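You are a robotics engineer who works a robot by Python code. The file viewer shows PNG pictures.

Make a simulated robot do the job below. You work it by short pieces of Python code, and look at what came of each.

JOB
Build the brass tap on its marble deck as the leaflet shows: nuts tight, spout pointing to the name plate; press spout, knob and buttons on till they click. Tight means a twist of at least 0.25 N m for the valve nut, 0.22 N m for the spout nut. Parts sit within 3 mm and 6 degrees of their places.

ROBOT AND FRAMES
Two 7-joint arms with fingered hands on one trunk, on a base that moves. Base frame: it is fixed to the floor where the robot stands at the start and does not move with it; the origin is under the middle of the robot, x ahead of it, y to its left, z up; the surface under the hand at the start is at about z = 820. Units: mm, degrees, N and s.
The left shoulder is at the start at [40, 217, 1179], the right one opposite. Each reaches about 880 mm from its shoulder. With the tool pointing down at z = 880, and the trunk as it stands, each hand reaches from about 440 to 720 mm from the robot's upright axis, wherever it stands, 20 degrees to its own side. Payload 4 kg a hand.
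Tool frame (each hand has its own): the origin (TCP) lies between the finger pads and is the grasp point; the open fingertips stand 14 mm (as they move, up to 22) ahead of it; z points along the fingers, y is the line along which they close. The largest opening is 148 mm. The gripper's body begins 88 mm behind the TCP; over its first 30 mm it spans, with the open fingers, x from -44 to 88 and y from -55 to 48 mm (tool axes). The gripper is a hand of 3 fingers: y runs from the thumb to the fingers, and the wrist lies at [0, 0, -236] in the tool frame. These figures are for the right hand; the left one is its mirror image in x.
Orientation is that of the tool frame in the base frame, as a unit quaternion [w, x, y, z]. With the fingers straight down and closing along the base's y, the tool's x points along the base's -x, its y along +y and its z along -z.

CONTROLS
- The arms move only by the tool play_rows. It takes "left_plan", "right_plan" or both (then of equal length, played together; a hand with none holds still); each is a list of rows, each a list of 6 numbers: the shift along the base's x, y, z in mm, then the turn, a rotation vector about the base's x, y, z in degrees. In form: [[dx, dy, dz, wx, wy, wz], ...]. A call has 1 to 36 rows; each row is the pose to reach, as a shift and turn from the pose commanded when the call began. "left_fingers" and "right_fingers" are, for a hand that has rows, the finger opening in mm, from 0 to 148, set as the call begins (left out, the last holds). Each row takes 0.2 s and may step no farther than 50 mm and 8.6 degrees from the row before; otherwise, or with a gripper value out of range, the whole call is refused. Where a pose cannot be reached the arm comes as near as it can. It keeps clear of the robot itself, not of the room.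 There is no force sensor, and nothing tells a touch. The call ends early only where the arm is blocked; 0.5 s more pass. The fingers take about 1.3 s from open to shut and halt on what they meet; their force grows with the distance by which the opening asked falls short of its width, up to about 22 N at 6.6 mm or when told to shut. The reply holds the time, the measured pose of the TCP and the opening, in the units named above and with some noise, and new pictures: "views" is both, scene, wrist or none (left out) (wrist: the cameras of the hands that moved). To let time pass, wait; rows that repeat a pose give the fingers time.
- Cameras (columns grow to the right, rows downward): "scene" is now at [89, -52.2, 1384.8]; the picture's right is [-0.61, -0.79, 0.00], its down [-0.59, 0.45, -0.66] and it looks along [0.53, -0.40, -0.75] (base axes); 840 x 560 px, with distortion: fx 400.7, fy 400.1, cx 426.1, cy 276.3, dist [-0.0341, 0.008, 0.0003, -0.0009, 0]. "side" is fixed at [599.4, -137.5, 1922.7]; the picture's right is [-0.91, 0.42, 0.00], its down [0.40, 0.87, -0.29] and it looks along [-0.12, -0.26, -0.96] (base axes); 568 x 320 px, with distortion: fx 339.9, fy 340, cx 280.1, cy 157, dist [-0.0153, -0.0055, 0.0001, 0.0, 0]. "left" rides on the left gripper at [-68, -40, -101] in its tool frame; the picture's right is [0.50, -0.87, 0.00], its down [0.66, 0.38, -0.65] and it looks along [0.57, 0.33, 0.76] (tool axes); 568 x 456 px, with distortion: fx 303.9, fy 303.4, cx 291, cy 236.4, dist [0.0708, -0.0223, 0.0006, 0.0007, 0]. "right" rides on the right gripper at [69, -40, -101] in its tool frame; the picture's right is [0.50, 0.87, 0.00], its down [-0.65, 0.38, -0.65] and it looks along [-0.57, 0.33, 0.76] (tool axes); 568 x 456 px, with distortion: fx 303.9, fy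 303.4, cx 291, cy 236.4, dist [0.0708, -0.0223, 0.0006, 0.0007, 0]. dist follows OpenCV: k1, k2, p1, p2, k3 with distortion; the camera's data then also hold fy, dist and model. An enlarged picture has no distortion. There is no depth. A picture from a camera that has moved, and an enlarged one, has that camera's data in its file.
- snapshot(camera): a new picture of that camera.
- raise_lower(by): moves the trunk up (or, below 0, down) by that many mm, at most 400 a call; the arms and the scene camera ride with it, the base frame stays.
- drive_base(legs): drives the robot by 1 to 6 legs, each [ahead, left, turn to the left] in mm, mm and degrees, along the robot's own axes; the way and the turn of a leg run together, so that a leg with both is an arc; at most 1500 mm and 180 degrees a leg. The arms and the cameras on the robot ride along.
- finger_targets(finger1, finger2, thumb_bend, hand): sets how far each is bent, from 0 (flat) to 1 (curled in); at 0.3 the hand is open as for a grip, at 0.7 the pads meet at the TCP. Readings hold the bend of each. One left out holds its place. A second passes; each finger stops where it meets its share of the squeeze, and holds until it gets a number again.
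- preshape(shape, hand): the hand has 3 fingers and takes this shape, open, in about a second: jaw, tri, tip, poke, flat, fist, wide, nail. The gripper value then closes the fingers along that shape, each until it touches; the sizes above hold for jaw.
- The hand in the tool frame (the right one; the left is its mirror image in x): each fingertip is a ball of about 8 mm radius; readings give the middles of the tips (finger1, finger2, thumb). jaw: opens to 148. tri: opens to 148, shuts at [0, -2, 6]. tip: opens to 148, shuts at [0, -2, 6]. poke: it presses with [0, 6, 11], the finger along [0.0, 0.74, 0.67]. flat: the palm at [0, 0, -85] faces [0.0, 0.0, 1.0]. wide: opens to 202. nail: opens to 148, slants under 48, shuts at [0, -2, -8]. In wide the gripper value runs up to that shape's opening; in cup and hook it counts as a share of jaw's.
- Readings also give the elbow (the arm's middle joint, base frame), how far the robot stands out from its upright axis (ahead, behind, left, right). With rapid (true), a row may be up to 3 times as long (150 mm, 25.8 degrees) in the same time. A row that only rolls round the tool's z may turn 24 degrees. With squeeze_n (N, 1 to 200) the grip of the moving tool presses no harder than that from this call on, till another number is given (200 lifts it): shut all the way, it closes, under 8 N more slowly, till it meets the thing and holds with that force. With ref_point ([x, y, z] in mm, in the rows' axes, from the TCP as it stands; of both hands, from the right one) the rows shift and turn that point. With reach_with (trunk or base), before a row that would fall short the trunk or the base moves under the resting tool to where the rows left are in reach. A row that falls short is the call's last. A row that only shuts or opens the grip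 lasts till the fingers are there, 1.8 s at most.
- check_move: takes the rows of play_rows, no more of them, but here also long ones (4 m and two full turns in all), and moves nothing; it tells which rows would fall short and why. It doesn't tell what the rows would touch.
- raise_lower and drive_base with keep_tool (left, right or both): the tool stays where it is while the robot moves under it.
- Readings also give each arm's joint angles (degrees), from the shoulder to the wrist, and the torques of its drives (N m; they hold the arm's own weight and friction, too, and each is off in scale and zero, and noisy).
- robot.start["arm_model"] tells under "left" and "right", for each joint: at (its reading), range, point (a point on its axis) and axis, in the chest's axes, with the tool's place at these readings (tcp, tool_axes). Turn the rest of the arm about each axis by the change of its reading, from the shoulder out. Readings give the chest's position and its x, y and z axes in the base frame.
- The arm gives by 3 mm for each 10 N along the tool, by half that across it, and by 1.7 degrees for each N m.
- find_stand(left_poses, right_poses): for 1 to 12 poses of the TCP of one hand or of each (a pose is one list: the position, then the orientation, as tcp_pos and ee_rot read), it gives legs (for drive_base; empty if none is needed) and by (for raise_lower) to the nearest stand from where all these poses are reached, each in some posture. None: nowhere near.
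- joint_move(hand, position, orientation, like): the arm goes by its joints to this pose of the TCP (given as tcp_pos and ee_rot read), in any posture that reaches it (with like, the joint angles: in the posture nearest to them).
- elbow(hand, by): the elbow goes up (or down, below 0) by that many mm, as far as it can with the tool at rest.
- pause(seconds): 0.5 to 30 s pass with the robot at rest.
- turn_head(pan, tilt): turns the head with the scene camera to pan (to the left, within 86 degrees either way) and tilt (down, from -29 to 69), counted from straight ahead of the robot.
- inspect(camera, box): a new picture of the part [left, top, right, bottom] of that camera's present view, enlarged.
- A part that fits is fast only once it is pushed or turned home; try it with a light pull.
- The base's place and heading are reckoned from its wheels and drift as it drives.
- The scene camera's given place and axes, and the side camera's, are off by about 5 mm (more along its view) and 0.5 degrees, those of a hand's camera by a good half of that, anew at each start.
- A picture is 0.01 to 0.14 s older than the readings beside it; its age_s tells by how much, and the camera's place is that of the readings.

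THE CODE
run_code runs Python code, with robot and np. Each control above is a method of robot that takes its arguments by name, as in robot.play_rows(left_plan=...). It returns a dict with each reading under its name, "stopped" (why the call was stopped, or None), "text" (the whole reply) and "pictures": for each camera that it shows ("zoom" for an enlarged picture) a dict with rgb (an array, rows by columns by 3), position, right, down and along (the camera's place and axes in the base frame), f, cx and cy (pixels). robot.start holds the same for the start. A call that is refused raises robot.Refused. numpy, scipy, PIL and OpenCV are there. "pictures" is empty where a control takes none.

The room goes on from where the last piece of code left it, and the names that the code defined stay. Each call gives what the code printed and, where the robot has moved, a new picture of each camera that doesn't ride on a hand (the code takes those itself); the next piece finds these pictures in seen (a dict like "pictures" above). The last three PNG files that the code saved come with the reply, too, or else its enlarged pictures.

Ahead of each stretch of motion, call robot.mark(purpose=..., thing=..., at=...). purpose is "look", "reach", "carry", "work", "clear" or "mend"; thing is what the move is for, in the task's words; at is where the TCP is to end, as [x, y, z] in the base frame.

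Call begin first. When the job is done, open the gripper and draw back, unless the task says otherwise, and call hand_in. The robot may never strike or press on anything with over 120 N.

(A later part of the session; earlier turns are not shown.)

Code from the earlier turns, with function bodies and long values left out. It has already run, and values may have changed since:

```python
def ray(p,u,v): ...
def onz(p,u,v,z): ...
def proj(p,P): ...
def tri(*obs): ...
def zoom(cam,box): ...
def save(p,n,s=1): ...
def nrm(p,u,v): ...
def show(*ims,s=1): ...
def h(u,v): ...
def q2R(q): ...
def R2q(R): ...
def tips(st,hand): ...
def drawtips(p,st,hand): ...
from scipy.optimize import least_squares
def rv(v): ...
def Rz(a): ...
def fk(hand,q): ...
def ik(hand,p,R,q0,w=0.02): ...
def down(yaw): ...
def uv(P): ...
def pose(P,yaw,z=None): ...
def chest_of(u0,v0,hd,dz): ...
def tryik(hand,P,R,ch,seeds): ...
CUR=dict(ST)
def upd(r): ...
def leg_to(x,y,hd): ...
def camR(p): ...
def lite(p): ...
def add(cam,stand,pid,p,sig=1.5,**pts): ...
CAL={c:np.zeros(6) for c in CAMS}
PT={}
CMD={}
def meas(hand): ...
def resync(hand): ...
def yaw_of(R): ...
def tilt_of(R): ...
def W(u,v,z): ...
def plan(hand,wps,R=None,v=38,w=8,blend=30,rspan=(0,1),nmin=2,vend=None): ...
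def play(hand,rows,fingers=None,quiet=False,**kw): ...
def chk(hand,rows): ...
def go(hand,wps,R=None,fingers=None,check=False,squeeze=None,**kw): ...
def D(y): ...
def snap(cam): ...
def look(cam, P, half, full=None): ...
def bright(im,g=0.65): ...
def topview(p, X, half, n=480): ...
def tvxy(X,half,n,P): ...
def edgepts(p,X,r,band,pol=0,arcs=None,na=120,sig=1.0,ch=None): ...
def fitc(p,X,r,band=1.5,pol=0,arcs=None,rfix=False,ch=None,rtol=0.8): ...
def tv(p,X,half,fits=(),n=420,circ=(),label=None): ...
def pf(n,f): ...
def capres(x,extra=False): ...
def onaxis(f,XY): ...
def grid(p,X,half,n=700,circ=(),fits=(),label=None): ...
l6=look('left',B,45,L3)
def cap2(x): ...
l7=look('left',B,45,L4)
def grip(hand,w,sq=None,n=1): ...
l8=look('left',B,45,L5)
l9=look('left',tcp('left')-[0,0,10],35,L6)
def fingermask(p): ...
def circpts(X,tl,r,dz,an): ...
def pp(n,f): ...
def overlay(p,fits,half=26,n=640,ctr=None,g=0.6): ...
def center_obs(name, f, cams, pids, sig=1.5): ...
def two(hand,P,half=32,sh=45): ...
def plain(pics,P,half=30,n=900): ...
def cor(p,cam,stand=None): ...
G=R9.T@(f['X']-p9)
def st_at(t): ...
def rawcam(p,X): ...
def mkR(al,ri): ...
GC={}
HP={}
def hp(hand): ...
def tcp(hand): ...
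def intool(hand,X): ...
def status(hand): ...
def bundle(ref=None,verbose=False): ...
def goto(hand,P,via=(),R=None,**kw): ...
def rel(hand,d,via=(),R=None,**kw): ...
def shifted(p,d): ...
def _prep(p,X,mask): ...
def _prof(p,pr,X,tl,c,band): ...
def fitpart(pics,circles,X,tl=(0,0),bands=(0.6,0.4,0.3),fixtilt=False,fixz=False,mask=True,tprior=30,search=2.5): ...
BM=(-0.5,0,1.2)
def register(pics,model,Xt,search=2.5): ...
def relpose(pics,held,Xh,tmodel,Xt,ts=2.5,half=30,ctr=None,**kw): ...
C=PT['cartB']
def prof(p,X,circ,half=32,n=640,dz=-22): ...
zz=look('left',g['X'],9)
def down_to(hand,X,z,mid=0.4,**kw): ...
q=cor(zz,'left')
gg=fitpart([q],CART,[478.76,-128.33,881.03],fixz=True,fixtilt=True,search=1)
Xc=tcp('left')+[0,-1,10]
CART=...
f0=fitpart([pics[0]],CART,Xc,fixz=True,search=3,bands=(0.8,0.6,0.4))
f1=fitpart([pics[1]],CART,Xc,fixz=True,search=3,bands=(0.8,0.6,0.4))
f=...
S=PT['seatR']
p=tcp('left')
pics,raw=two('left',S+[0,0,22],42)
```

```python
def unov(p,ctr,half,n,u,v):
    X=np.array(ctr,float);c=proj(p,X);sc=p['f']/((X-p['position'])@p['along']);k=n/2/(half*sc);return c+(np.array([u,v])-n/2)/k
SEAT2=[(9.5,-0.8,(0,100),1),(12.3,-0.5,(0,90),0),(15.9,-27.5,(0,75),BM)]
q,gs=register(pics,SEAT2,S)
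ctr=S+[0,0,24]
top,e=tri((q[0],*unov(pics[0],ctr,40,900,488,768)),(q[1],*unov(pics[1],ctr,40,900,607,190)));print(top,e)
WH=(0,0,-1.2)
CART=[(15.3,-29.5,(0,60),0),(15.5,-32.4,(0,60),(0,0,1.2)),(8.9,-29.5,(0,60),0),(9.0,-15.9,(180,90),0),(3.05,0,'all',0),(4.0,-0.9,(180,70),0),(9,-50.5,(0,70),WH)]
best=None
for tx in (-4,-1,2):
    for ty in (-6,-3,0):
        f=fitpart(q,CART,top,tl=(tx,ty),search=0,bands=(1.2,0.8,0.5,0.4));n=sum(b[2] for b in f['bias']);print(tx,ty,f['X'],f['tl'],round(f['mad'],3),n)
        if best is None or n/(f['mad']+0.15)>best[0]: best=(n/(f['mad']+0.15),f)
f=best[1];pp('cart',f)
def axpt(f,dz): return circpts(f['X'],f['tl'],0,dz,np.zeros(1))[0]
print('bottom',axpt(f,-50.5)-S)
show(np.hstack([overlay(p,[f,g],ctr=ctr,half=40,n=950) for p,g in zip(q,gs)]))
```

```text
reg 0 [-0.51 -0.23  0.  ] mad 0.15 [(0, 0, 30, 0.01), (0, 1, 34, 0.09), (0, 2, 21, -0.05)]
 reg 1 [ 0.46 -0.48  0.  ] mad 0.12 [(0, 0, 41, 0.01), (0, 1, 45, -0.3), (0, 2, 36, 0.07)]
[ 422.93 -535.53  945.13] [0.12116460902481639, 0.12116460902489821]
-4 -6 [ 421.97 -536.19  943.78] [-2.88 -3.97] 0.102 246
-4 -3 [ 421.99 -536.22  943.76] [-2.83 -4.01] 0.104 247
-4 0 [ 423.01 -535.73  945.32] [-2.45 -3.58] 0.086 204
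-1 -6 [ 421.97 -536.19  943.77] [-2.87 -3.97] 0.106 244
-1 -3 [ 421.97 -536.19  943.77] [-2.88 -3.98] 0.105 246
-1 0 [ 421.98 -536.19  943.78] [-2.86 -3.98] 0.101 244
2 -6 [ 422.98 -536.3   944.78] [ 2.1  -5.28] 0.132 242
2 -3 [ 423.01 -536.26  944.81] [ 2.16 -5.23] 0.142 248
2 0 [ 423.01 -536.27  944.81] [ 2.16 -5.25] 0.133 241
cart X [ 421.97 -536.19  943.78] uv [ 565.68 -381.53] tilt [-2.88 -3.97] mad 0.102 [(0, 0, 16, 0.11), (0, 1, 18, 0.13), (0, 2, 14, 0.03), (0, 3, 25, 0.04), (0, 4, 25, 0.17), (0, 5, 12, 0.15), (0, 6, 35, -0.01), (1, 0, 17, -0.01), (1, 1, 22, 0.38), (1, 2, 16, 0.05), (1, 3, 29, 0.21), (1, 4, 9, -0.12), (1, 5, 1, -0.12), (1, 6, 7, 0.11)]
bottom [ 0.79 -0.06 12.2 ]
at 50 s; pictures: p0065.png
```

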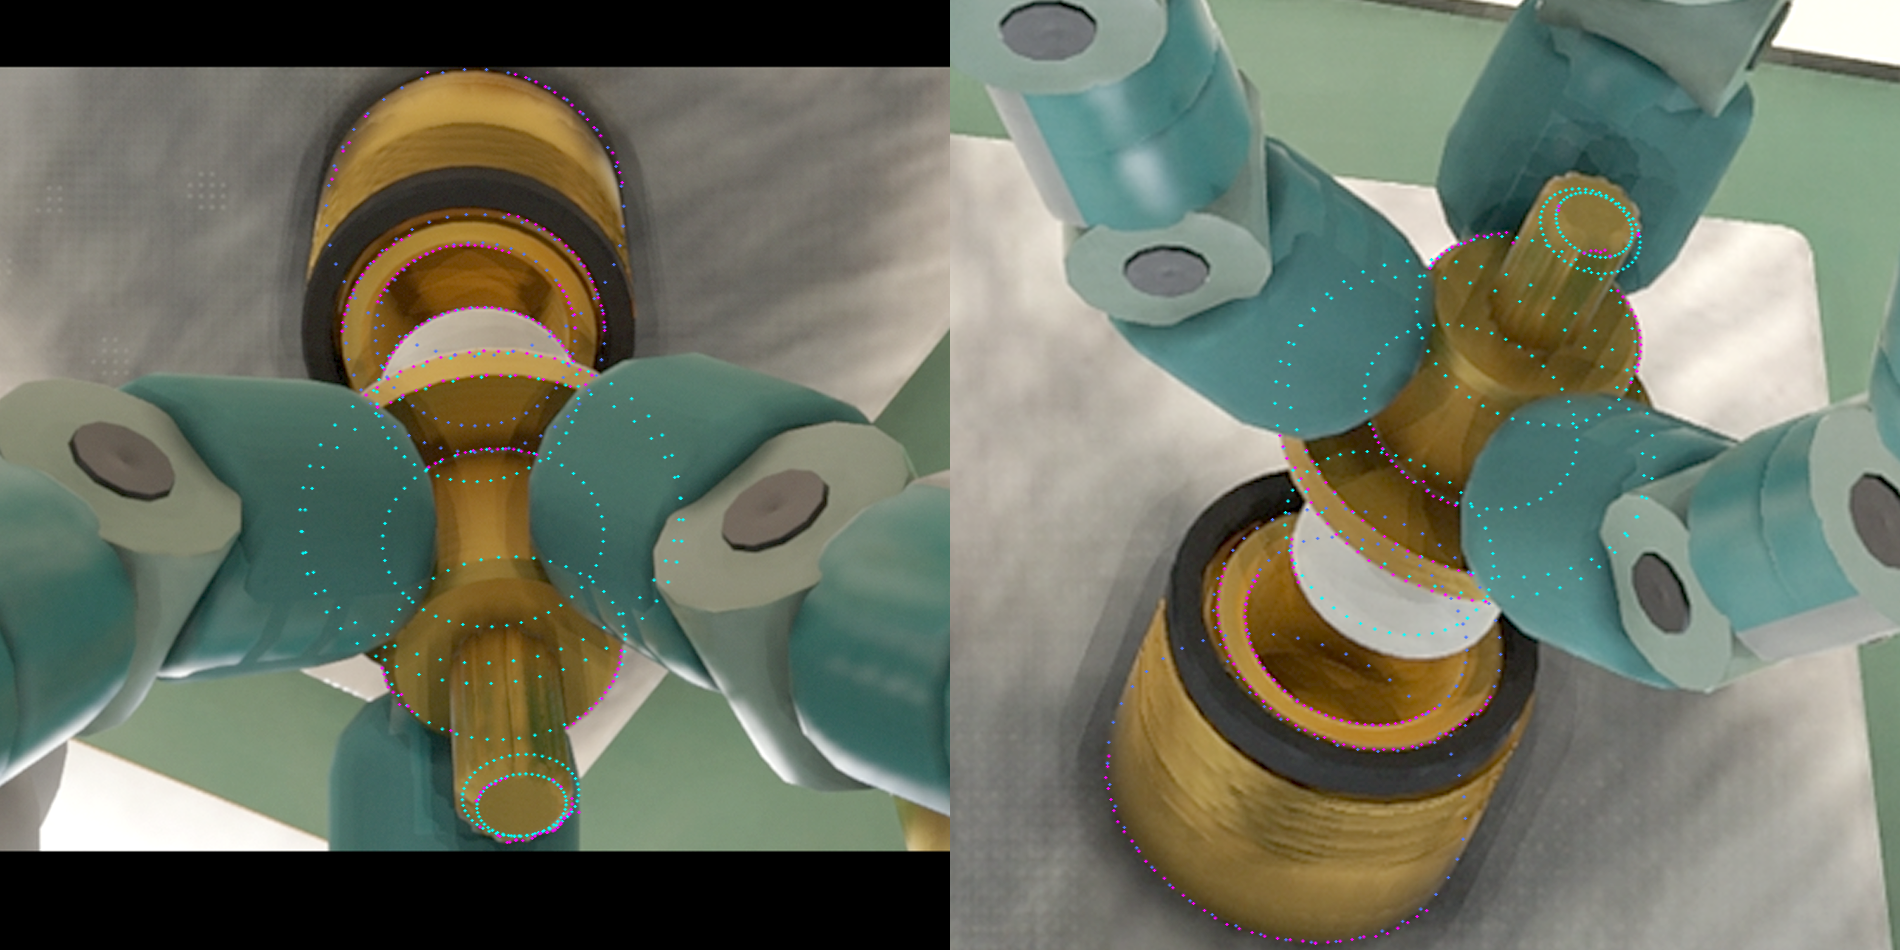

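```python
def manual(q,pics,ctr,half,n,pts,r,X0,tl,rfree=False):
    # pts: per picture a list of overlay pixels on one circle
    P=[[unov(pics[i],ctr,half,n,*x) for x in pts[i]] for i in range(len(q))];an=np.radians(np.arange(0,360,0.5))
    def f(x):
        out=[]
        for p,Q in zip(q,P):
            c=proj(p,circpts(x[:3],tl,x[3],0,an));sc=p['f']/((x[:3]-p['position'])@p['along']);m=proj(p,x[:3])
            for a in Q:
                d=np.linalg.norm(c-a,axis=1);k=d.argmin();t=c[(k+1)%len(c)]-c[k-1];nn=np.array([t[1],-t[0]])/np.linalg.norm(t);out.append((a-c[k])@nn/sc)
        return np.r_[out,(x[3]-r)*(0.1 if rfree else 10)]
    s=least_squares(f,np.r_[X0,r],diff_step=1e-5);return s.x,float(np.abs(s.fun).mean())
SEAT2=[(9.5,-0.8,(0,75),1),(15.9,-27.5,(0,75),BM),(12.2,-0.3,(0,90),-1)]
q,gs=register(pics,SEAT2,S)
top,e=tri((q[0],*unov(pics[0],ctr,40,900,488,768)),(q[1],*unov(pics[1],ctr,40,900,607,190)));print('top',top-S,e)
tl=(-2.3,-3.3)
for nm,circ,dz in (('barrel',[(9.0,0,(180,95),0)],-16.5),('flange',[(15.3,0,(0,60),0),(8.9,0,(0,60),0),(15.5,-3,(0,60),(0,0,1.2))],-30.5),('white',[(9,0,(0,80),WH)],-53)):
    g=fitpart(q,circ,circpts(top,tl,0,dz,np.zeros(1))[0],tl=tl,fixtilt=True,search=1.5);pp(nm,g);print('   ',g['X']-S,'len',np.linalg.norm(g['X']-top),'tilt',np.degrees((top-g['X'])[:2]/(top-g['X'])[2]))
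    if nm=='barrel': G=[]
    G.append(g)
show(np.hstack([overlay(p,G+[g],ctr=ctr,half=40,n=950) for p,g in zip(q,gs)]))
```

```text
reg 0 [-1.15  0.27  0.  ] mad 0.09 [(0, 0, 35, 0.2), (0, 1, 14, -0.23), (0, 2, 45, -0.05)]
 reg 1 [ 0.43 -0.49  0.  ] mad 0.07 [(0, 0, 36, 0.01), (0, 1, 36, 0.07), (0, 2, 45, -0.12)]
top [-0.47 -3.33 63.41] [0.0609442650691303, 0.060944265069025554]
barrel X [ 423.06 -535.44  927.98] uv [ 566.49 -380.49] tilt [-2.3 -3.3] mad 0.048 [(0, 0, 28, -0.04), (1, 0, 31, 0.04)]
    [-0.66 -2.81 46.72] len 16.701086793384142 tilt [ 0.67 -1.78]
flange X [ 423.6  -534.66  913.54] uv [ 566.77 -379.57] tilt [-2.3 -3.3] mad 0.063 [(0, 0, 15, 0.04), (0, 1, 15, -0.06), (0, 2, 18, 0.06), (1, 0, 17, -0.06), (1, 1, 15, -0.0), (1, 2, 21, 0.23)]
    [-0.11 -2.03 32.28] len 31.154327869043204 tilt [-0.65 -2.39]
white X [ 423.73 -533.66  890.55] uv [ 566.58 -378.58] tilt [-2.3 -3.3] mad 0.045 [(0, 0, 37, 0.01), (1, 0, 40, 0.0)]
    [ 0.01 -1.03  9.29] len 54.17202440241236 tilt [-0.5  -2.44]
at 50 s; pictures: p0066.png
```

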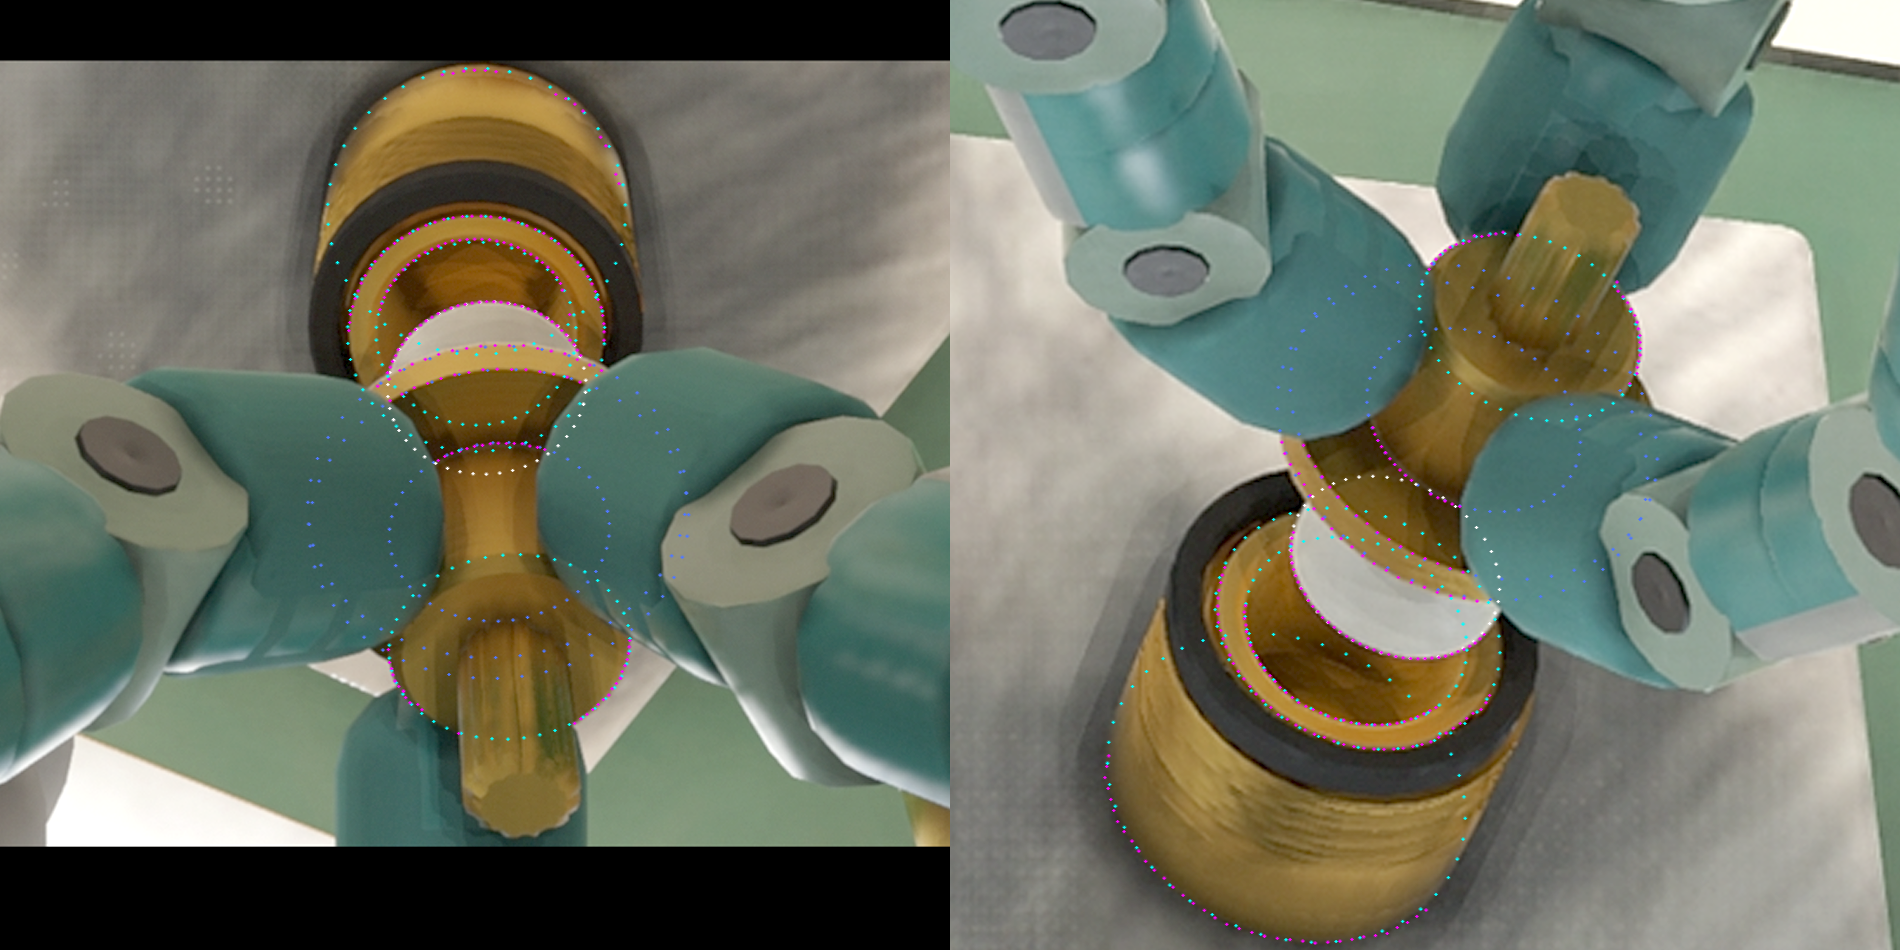

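```python
CART=[(15.3,-31.1,(0,60),0),(15.55,-34.15,(0,60),(0,0,1.2)),(8.95,-31.1,(0,60),0),(9.0,-16.7,(180,95),0),(4.0,-1.0,(180,70),0),(9,-54.2,(0,80),WH)]
def align(hand,f,dzp,target,sh=None,tilt=True,mid=0.5,v=4,gain=1.0,**kw):
    # bring the held part's axis point at dzp to target and stand it upright
    piv=axpt(f,dzp);p=tcp(hand)+(f.get('sh',0) if sh is None else sh)
    w=np.radians([f['tl'][1],-f['tl'][0],0])*gain if tilt else np.zeros(3);Rw=rv(w)
    d=np.array(target)-piv+(Rw-np.eye(3))@(p-piv);print('align shift',d,'turn',np.degrees(w))
    return rel(hand,d,via=[[d[0],d[1],d[2]*mid]],R=Rw@CMD[hand][1],v=v,w=1.5,rspan=(0,max(mid,0.5)),blend=3,**kw)
f=fitpart(q,CART,top,tl=(-0.5,-2.4),search=0);pp('cart',f);f['sh']=q[0]['position']-pics[0]['position'];print(axpt(f,-54.2)-S)
Xin=intool('left',f['X']-f['sh'])
r=align('left',f,-54.2,S+[0,0,2.5])
pics,raw=two('left',S+[0,0,20],42);pT,RT=hp('left')
d,f=relpose(pics,CART,pT+RT@Xin,SEAT2,S,half=38,ctr=S+[0,0,20],search=1.5);print(axpt(f,-54.2)-S)
```

```text
cart X [ 423.04 -536.2   944.62] uv [ 566.7  -381.21] tilt [-0.58 -2.61] mad 0.035 [(0, 0, 15, 0.02), (0, 1, 18, 0.08), (0, 2, 15, -0.03), (0, 3, 27, -0.07), (0, 4, 9, 0.08), (0, 5, 36, -0.0), (1, 0, 17, -0.02), (1, 1, 22, 0.15), (1, 2, 16, -0.02), (1, 3, 31, 0.04), (1, 4, 3, -0.01), (1, 5, 40, -0.02)]
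[-0.13 -1.09  9.22]
align shift [ 0.57  3.08 -6.81] turn [-2.61  0.58  0.  ]
t=52.1 left p=[ 423.14 -529.05  927.8 ] lag=[0.5  1.49 0.69] yaw'=59.9 tilt=[-0.43 -2.43] w=14.0 q=[  90.   -4.  -93.   89. -122.  102.   31.] elbow_uv=[ 547.  -82. 1178.]
   tips=[[-8.6, 5.7, 4.3], [13.3, 9.7, 5.4], [-0.7, -14.6, 6.5]] tq=[18.16, -0.75, 6.73, -0.13, -0.03, -0.32, 0.03]
 reg 0 [-1.68  1.07  0.  ] mad 0.06 [(0, 0, 17, 0.16), (0, 1, 22, -0.09), (0, 2, 42, 0.01)]
 reg 1 [ 0.29 -0.55  0.  ] mad 0.06 [(0, 0, 32, -0.0), (0, 1, 36, 0.0), (0, 2, 42, 0.0)]
held X [ 423.8  -533.25  937.68] uv [ 566.53 -378.17] tilt [-0.17 -0.21] mad 0.037 [(0, 0, 15, 0.05), (0, 1, 17, 0.08), (0, 2, 15, -0.03), (0, 3, 27, 0.07), (0, 4, 8, 0.26), (0, 5, 37, 0.0), (1, 0, 16, -0.02), (1, 1, 19, 0.15), (1, 2, 15, 0.03), (1, 3, 31, -0.01), (1, 4, 5, -0.01), (1, 5, 40, -0.03)]
d [ -0.09   0.62 -56.42]
[ 0.25 -0.42  2.22]
at 52 s; pictures: scene, side, p0067.png
```

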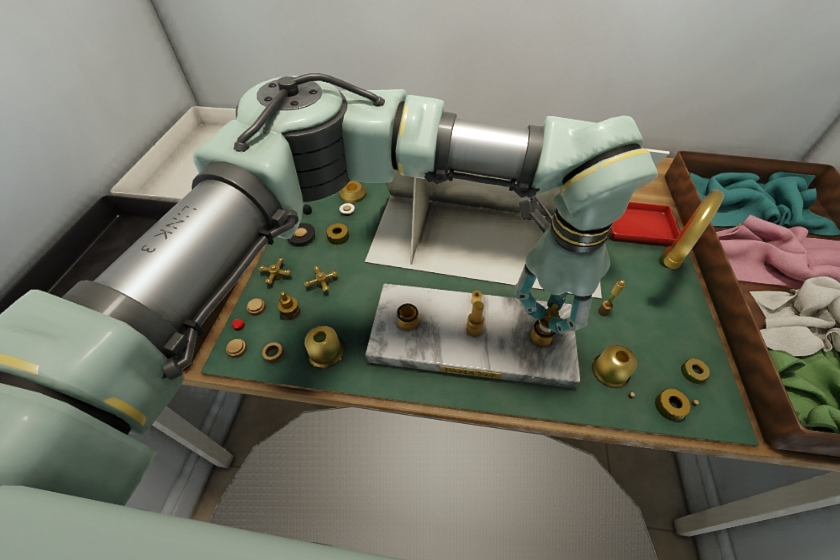

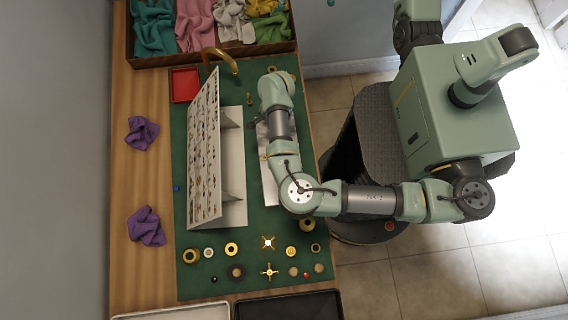

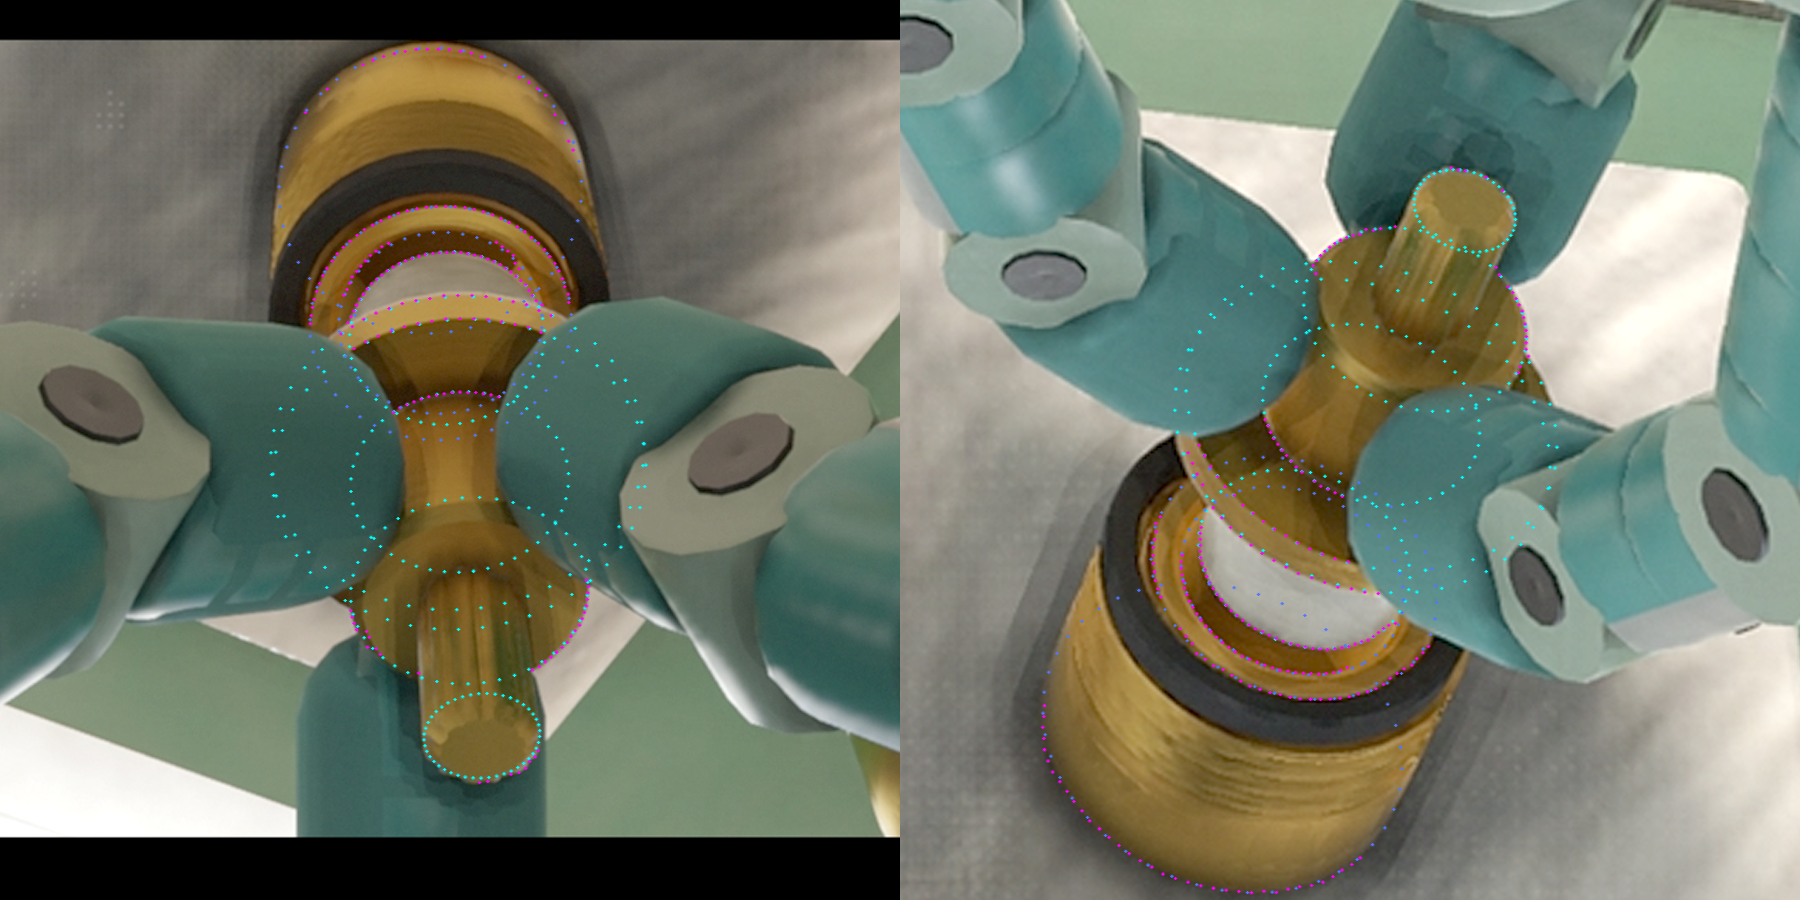

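```python
r=rel('left',[-0.2,0.45,-23.0],via=[[-0.2,0.45,-1.5]],v=4.5,blend=1)
pics,raw=two('left',S+[0,0,8],42);pT,RT=hp('left')
SEAT3=[(15.9,-27.5,(0,80),BM)]
d,f=relpose(pics,CART[:5],pT+RT@Xin,SEAT3,S,half=38,ctr=S+[0,0,5],search=1.5);print(axpt(f,-34.2)-S)
```

```text
t=54.2 left p=[ 423.59 -528.21  905.83] lag=[ 0.7  -0.06  2.19] yaw'=60.0 tilt=[-0.42 -2.56] w=14.0 q=[  88.   -4.  -94.   89. -123.  100.   32.] elbow_uv=[ 545.  -82. 1163.]
   tips=[[-8.8, 4.8, 5.5], [13.3, 9.7, 5.4], [0.0, -15.0, 4.7]] tq=[17.06, -0.74, 5.87, 0.39, -0.06, -0.3, 0.06]
 reg 0 [-0.04  1.87  0.  ] mad 0.09 [(0, 0, 32, -0.01)]
 reg 1 [ 0.47 -0.31  0.  ] mad 0.08 [(0, 0, 34, 0.02)]
held X [ 423.14 -532.45  917.05] uv [ 565.65 -377.61] tilt [-0.    1.01] mad 0.054 [(0, 0, 15, 0.01), (0, 1, 18, -0.02), (0, 2, 16, -0.02), (0, 3, 29, -0.02), (0, 4, 7, 0.3), (1, 0, 15, 0.25), (1, 1, 17, 0.01), (1, 2, 15, -0.05), (1, 3, 26, -0.17), (1, 4, 12, 0.0)]
d [  0.57  -0.19 -35.8 ]
[-0.57 -0.42  1.6 ]
at 54 s; pictures: scene, side, p0068.png
```

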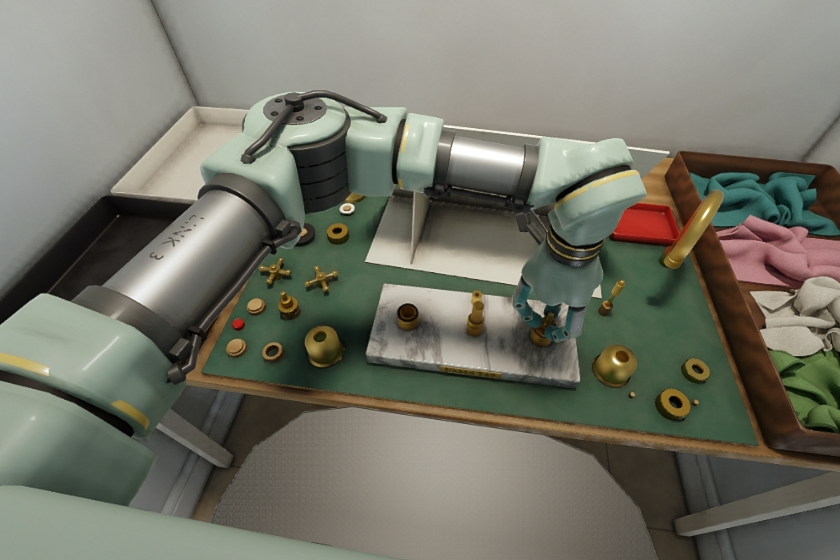

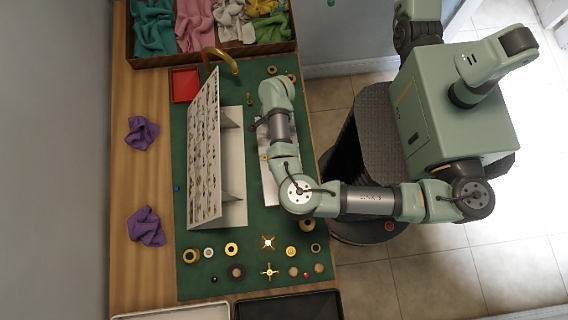

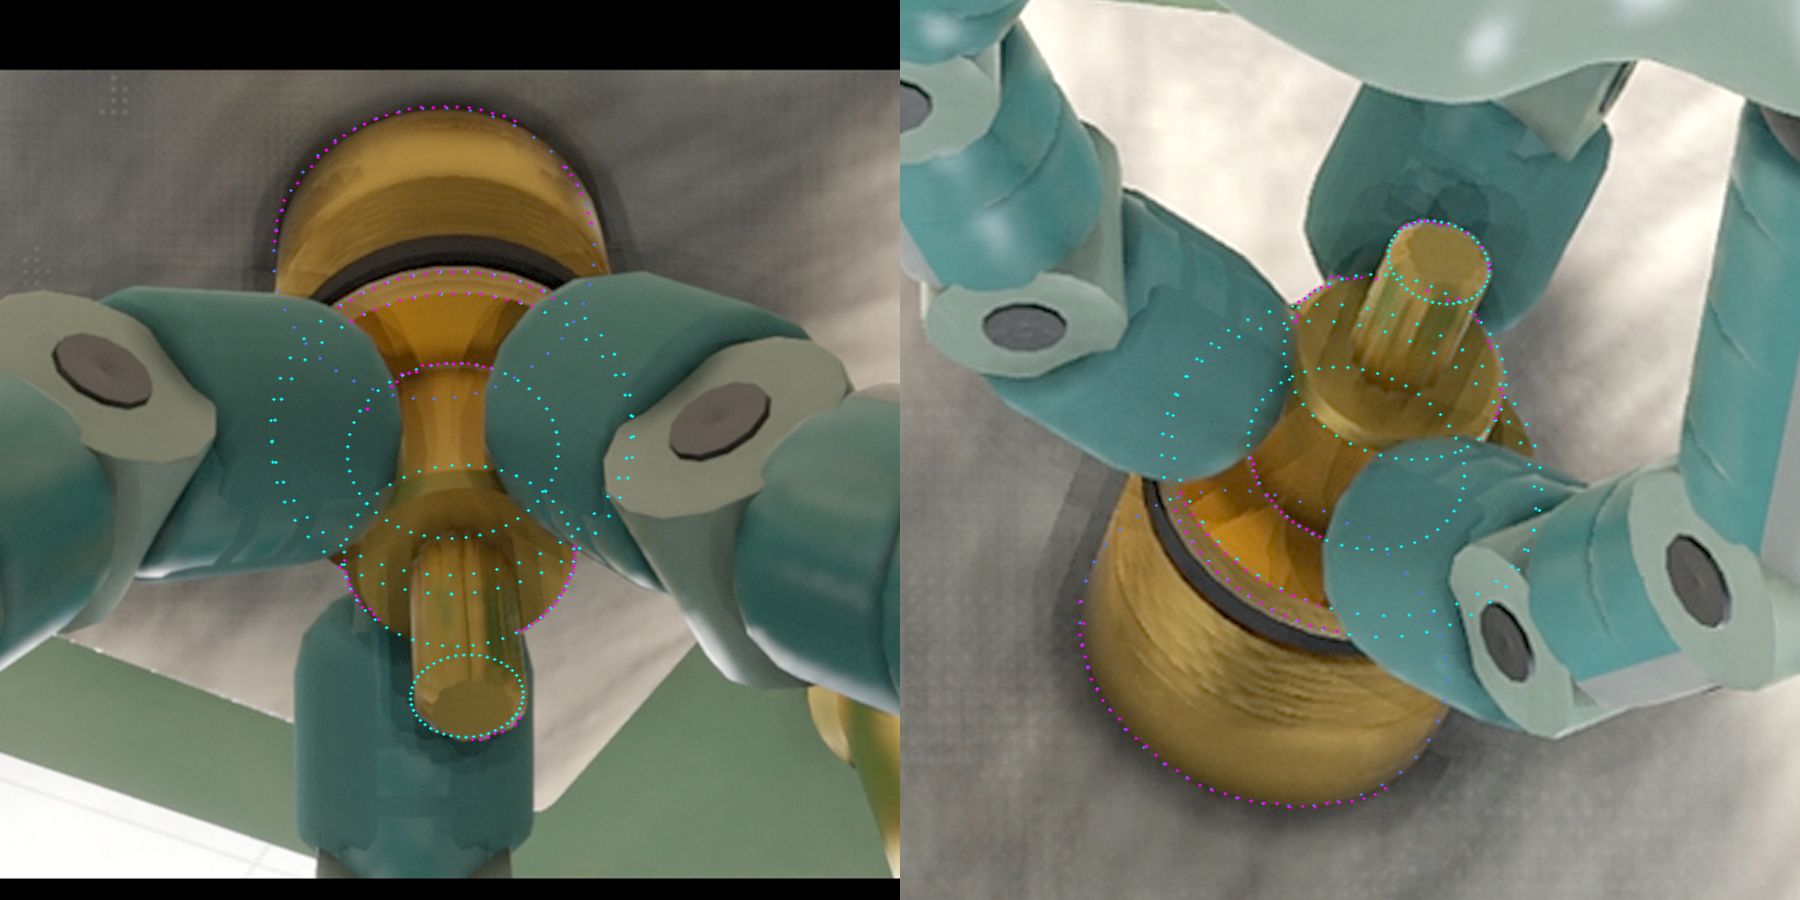

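```python
robot.mark(purpose='clear',thing='first valve cartridge',at=[424,-533,955])
grip('left',34)
C=PT['cartA'];p=tcp('left')
robot.mark(purpose='reach',thing='second valve cartridge',at=[float(C[0]),float(C[1]),872])
r=goto('left',[C[0],C[1],900],via=[[p[0],p[1],958],W(567,-200,958),[C[0],C[1],935]],R=D(-10),blend=30,rspan=(0.12,0.85))
b=cor(look('scene',S+[0,0,5],40),'scene')
g1=fitpart([b],SEAT3,S,fixz=True,fixtilt=True);g2=fitpart([b],CART[:5],S+[0,0,34.2],fixz=True,fixtilt=True);pp('seat',g1);pp('valve',g2)
pics,raw=two('left',C+[0,0,-20],32)
CARTP=[(15.3,-31.1,'all',-1),(8.95,-31.1,(0,60),0),(9.0,-16.7,(180,95),0),(4.0,-1.0,(180,70),0)]
g=fitpart(pics[:1],CARTP,C+[0,0,0.5],fixz=True,fixtilt=True,search=3);pp('cart',g);print(intool('left',g['X']))
show(np.hstack([overlay(b,[g2,g1],ctr=S+[0,0,5],half=34,n=700),overlay(pics[0],[g],ctr=C+[0,0,-20],half=30,n=700)]))
```

```text
t=55.3 left p=[ 423.31 -528.96  905.74] lag=[0.7  1.04 1.79] yaw'=59.9 tilt=[-0.45 -2.49] w=35.9 q=[  88.   -4.  -94.   89. -123.  100.   32.] elbow_uv=[ 544.  -82. 1160.]
   tips=[[-21.3, 11.8, 4.8], [20.6, 13.7, 6.0], [-0.4, -25.4, 5.7]] tq=[18.73, 0.13, 6.76, 0.28, -0.1, -0.29, 0.05]
t=58.9 left p=[ 551.42 -149.71  900.54] lag=[-0.85  1.72  0.81] yaw'=-10.1 tilt=[0.2  0.07] w=35.8 q=[  99.   54. -111.  117. -118.   90.  -63.] elbow_uv=[ 419.  250. 1208.]
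   tips=[[-21.3, 11.8, 4.8], [20.6, 13.7, 6.0], [-0.4, -25.4, 5.7]] tq=[14.33, -1.25, 6.39, 0.65, -0.07, -0.27, 0.1]
seat X [ 424.07 -533.08  881.26] uv [ 566.73 -377.93] tilt [0. 0.] mad 0.032 [(0, 0, 36, 0.01)]
valve X [ 424.5  -533.51  915.46] uv [ 567.27 -378.2 ] tilt [0. 0.] mad 0.062 [(0, 0, 30, 0.12), (0, 1, 27, -0.12), (0, 2, 29, -0.0), (0, 3, 38, 0.0), (0, 4, 18, -0.12)]
cart X [ 551.54 -152.23  881.46] uv [571.67  23.66] tilt [0. 0.] mad 0.101 [(0, 0, 43, 0.03), (0, 1, 26, -0.04), (0, 2, 30, -0.04), (0, 3, 12, 0.01)]
[-1.24 -2.23 19.08]
at 59 s; pictures: scene, side, p0069.png
```

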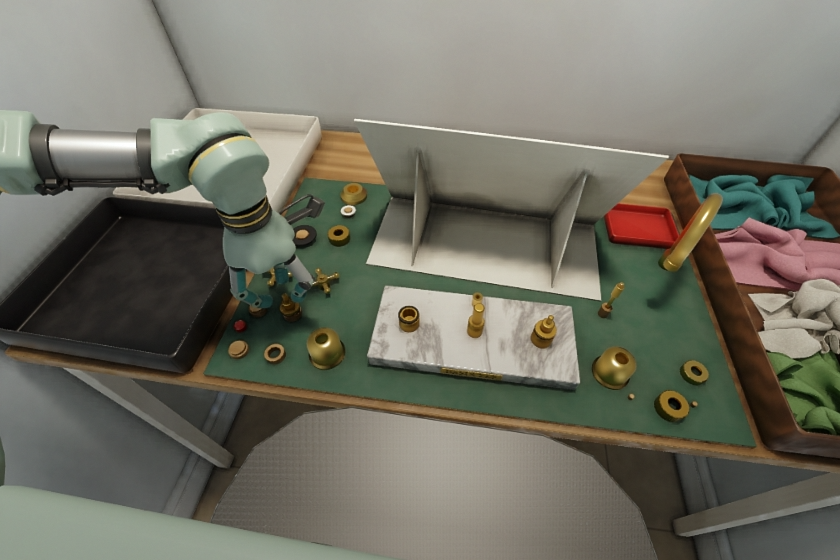

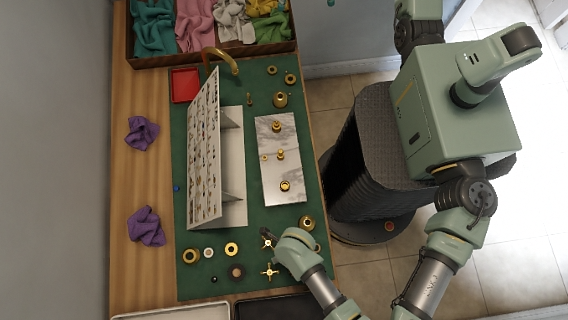

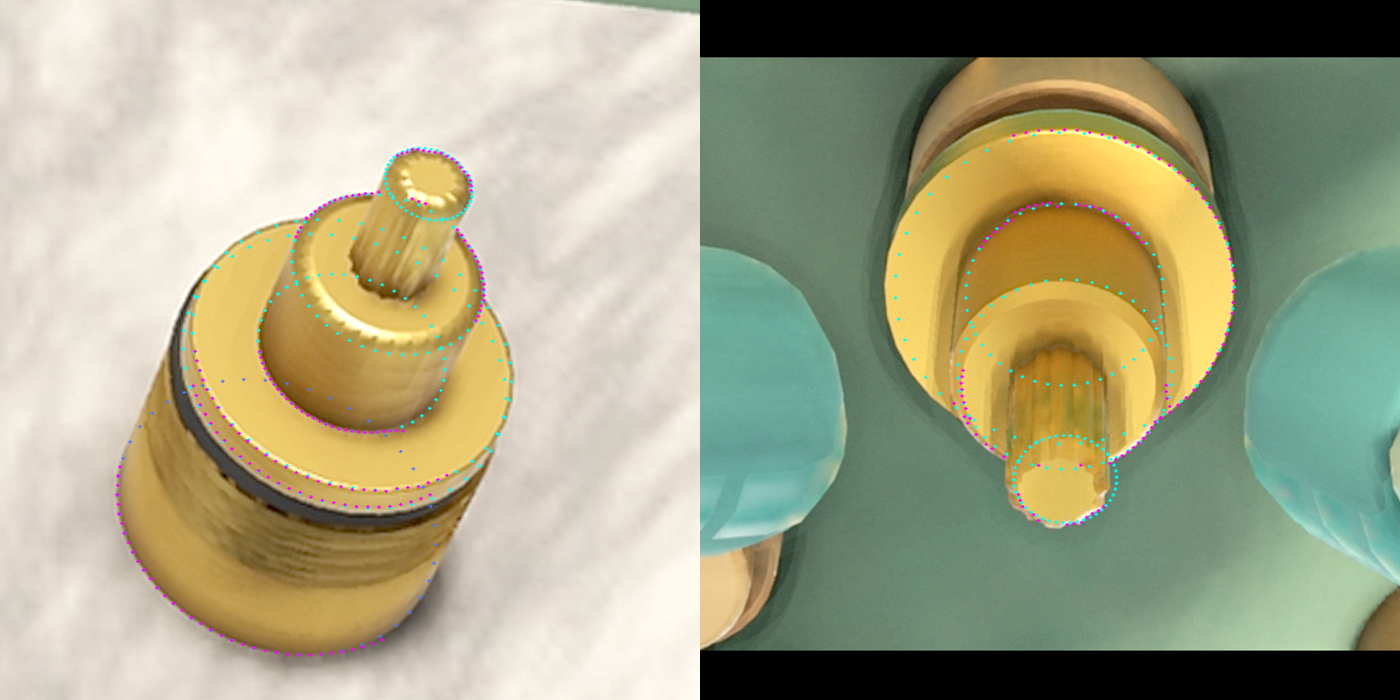

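```python
CARTP=[(15.45,-31.2,'all',-1),(9.0,-31.1,(0,60),0),(9.05,-16.7,(180,95),0),(4.0,-1.0,(180,70),0)]
g=fitpart(pics[:1],CARTP,C+[0,0,2],fixz=True,fixtilt=True,search=3);pp('cart',g);print(intool('left',g['X']))
g2=fitpart(pics,CARTP,g['X'],fixtilt=True,search=1.5);pp('both',g2);print(intool('left',g2['X']))
r=down_to('left',g['X'],872.3,v=9,fingers=28)
pics,raw=two('left',C+[0,0,-20],32)
g=fitpart(pics[:1],CARTP,C+[0,0,1.5],fixz=True,fixtilt=True,search=3);pp('cart',g);print(intool('left',g['X']))
g2=fitpart(pics,CARTP,g['X'],fixtilt=True,search=1.5);pp('both',g2);print(intool('left',g2['X']))
show(np.hstack([overlay(p,[g],ctr=C+[0,0,-20],half=30,n=800) for p in pics]))
```

```text
cart X [ 552.36 -152.52  882.96] uv [572.54  23.64] tilt [0. 0.] mad 0.090 [(0, 0, 75, 0.09), (0, 1, 22, 0.06), (0, 2, 34, 0.09), (0, 3, 18, -0.01)]
[-2.1  -2.09 17.58]
both X [ 552.17 -152.3   882.66] uv [572.29  23.78] tilt [0. 0.] mad 0.103 [(0, 0, 74, 0.14), (0, 1, 26, 0.12), (0, 2, 35, 0.05), (0, 3, 18, -0.06), (1, 0, 58, 0.02), (1, 1, 30, -0.14), (1, 2, 26, -0.04), (1, 3, 18, -0.3)]
[-1.83 -1.99 17.88]
shift [  0.93  -2.81 -28.24]
t=60.3 left p=[ 553.85 -152.22  872.01] lag=[-0.98  1.62 -0.35] yaw'=-10.0 tilt=[0.16 0.19] w=28.6 q=[  95.   53. -112.  116. -121.   87.  -62.] elbow_uv=[ 426.  245. 1192.]
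   tips=[[-19.2, 11.3, 5.6], [17.9, 10.2, 5.4], [0.2, -22.2, 5.1]] tq=[14.52, -1.28, 6.09, 0.53, -0.1, -0.34, 0.11]
cart X [ 553.64 -151.97  882.46] uv [573.59  24.55] tilt [0. 0.] mad 0.084 [(0, 0, 48, 0.08), (0, 1, 22, 0.05), (0, 2, 32, 0.09), (0, 3, 7, -0.04)]
[  0.3    0.17 -10.45]
both X [ 552.91 -152.04  881.59] uv [572.92  24.26] tilt [0. 0.] mad 0.114 [(0, 0, 39, -0.06), (0, 1, 22, -0.08), (0, 2, 28, -0.01), (0, 3, 3, 0.09), (1, 0, 34, 0.02), (1, 1, 26, -0.08), (1, 2, 40, 0.02), (1, 3, 15, -0.22)]
[ 0.91 -0.23 -9.58]
at 60 s; pictures: scene, side, p0070.png
```

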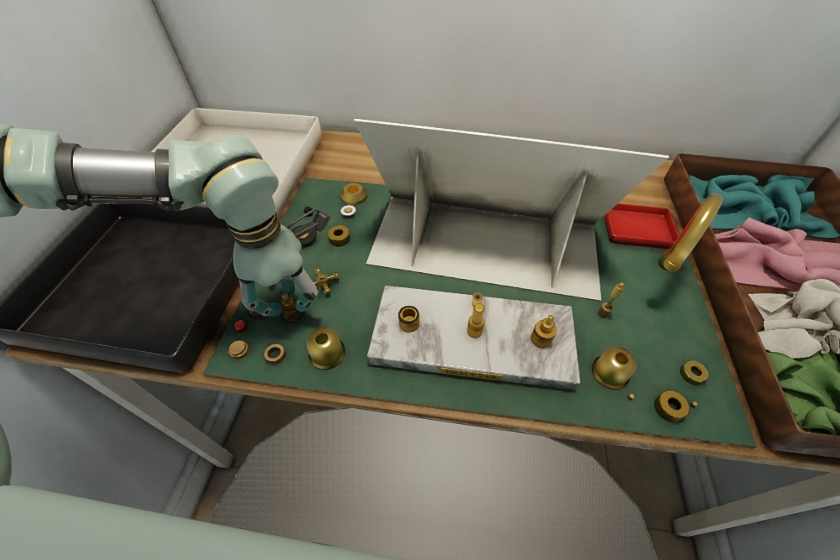

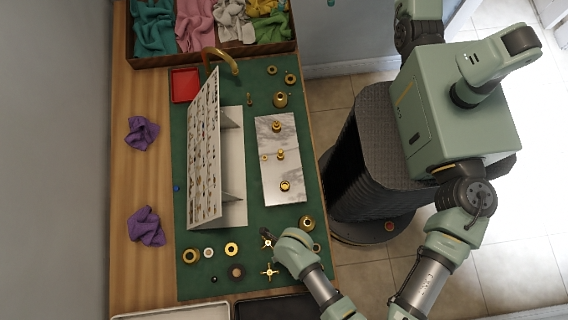

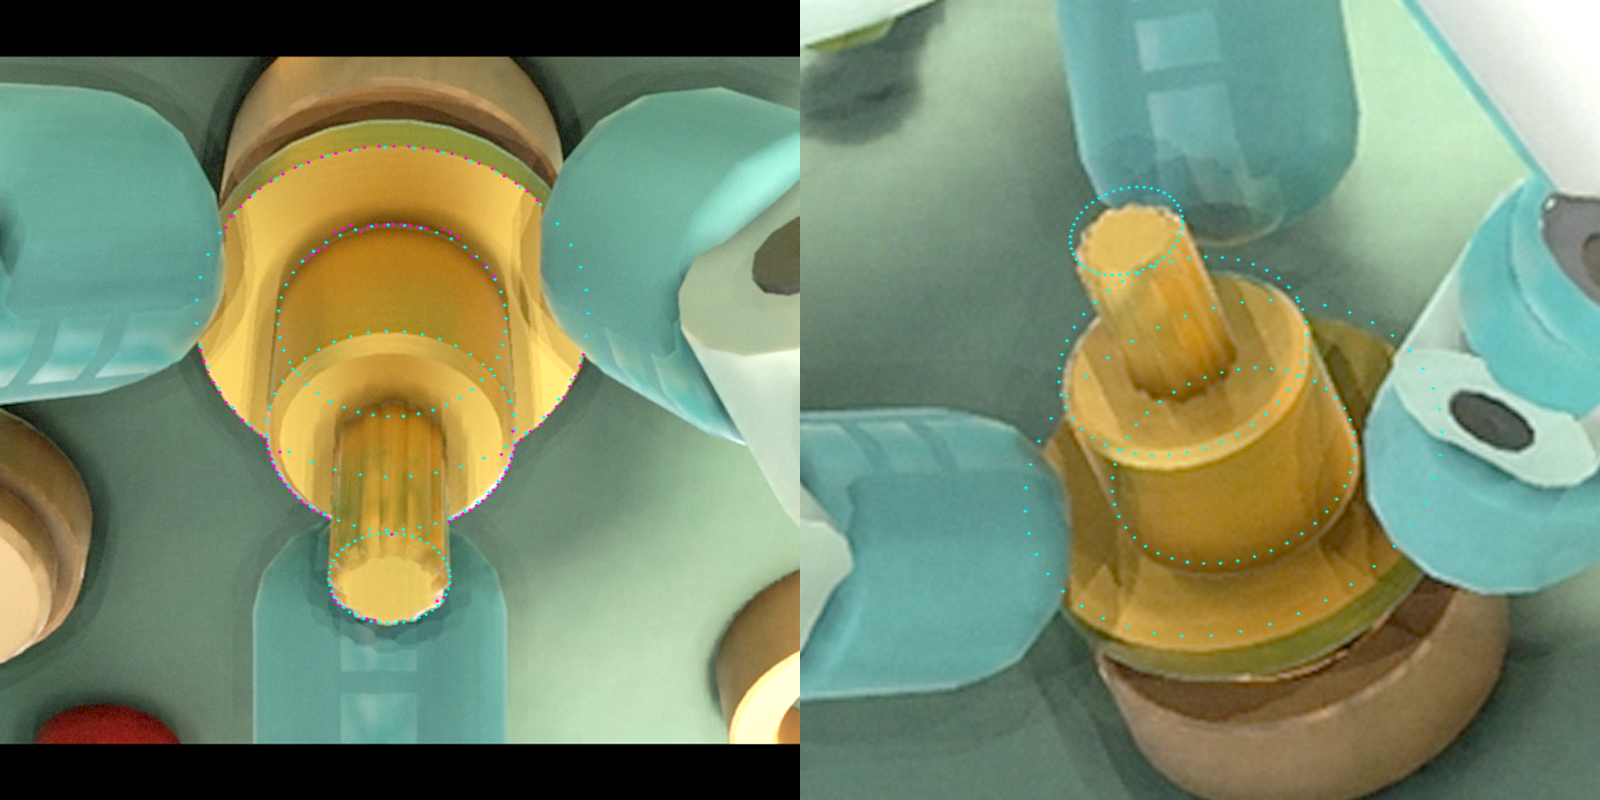

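```python
GC['left']=GC['left']+[-0.6,0,0];HP.clear()
r=grip('left',0,7.5)
w=CUR['left_width'];assert 10<w<21
robot.mark(purpose='carry',thing='second valve cartridge to the left seat',at=[485,-339,905])
r=rel('left',[0,0,26],v=9)
assert 10<CUR['left_width']<21
S=PT['seatL'];p=tcp('left')
r=goto('left',[S[0],S[1],932],via=[[p[0],p[1],945],[S[0],S[1],950]],blend=30,v=32)
pics,raw=two('left',S+[0,0,22],42);pT,RT=hp('left')
d,f=relpose(pics,CART,pT+[0,0,10],SEAT2,S,half=40,ctr=S+[0,0,22],search=3,bands=(1.0,0.6,0.4,0.3));print(axpt(f,-54.2)-S)
```

```text
t=61.5 left p=[ 552.72 -152.69  871.24] lag=[-0.88  2.12 -0.75] yaw'=-10.0 tilt=[0.14 0.12] w=14.4 q=[  95.   53. -112.  116. -121.   87.  -62.] elbow_uv=[ 426.  245. 1192.]
   tips=[[-12.5, 6.2, 6.4], [13.0, 6.7, 6.8], [-0.2, -14.3, 5.8]] tq=[14.75, -1.25, 6.27, 0.37, -0.12, -0.35, 0.09]
t=62.9 left p=[ 552.43 -152.22  897.11] lag=[-0.98  2.32 -0.35] yaw'=-10.0 tilt=[0.17 0.11] w=15.1 q=[  98.   54. -111.  117. -119.   90.  -63.] elbow_uv=[ 423.  247. 1205.]
   tips=[[-13.0, 7.2, 5.4], [13.0, 6.7, 6.8], [-0.2, -14.3, 5.8]] tq=[15.47, -1.53, 6.45, 0.21, 0.02, -0.18, 0.02]
t=65.4 left p=[ 486.21 -339.39  933.06] lag=[-0.86  0.48 -0.2 ] yaw'=-10.0 tilt=[ 0.13 -0.12] w=15.4 q=[  97.   25. -102.  114. -116.   95.  -40.] elbow_uv=[ 525.   98. 1219.]
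   tips=[[-13.3, 8.1, 5.0], [13.0, 6.7, 6.8], [-0.2, -14.8, 4.9]] tq=[17.43, -0.76, 6.65, 0.19, -0.14, -0.33, 0.12]
 reg 0 [-0.43 -0.42  0.  ] mad 0.09 [(0, 0, 34, 0.12), (0, 1, 16, -0.21), (0, 2, 45, -0.05)]
 reg 1 [0.19 0.03 0.  ] mad 0.15 [(0, 0, 38, 0.15), (0, 1, 32, 0.01), (0, 2, 38, -0.16)]
held X [ 487.62 -340.64  943.81] uv [ 568.41 -175.27] tilt [ 0.98 -0.54] mad 0.048 [(0, 0, 20, 0.02), (0, 1, 22, -0.01), (0, 2, 22, -0.08), (0, 3, 30, 0.14), (0, 4, 5, 0.14), (0, 5, 32, 0.05), (1, 0, 19, -0.01), (1, 1, 23, 0.17), (1, 2, 20, -0.01), (1, 3, 26, 0.05), (1, 4, 4, 0.1), (1, 5, 40, -0.0)]
d [ -2.38   1.53 -62.57]
[ 1.45 -1.02  8.38]
at 65 s; pictures: scene, side, p0071.png
```

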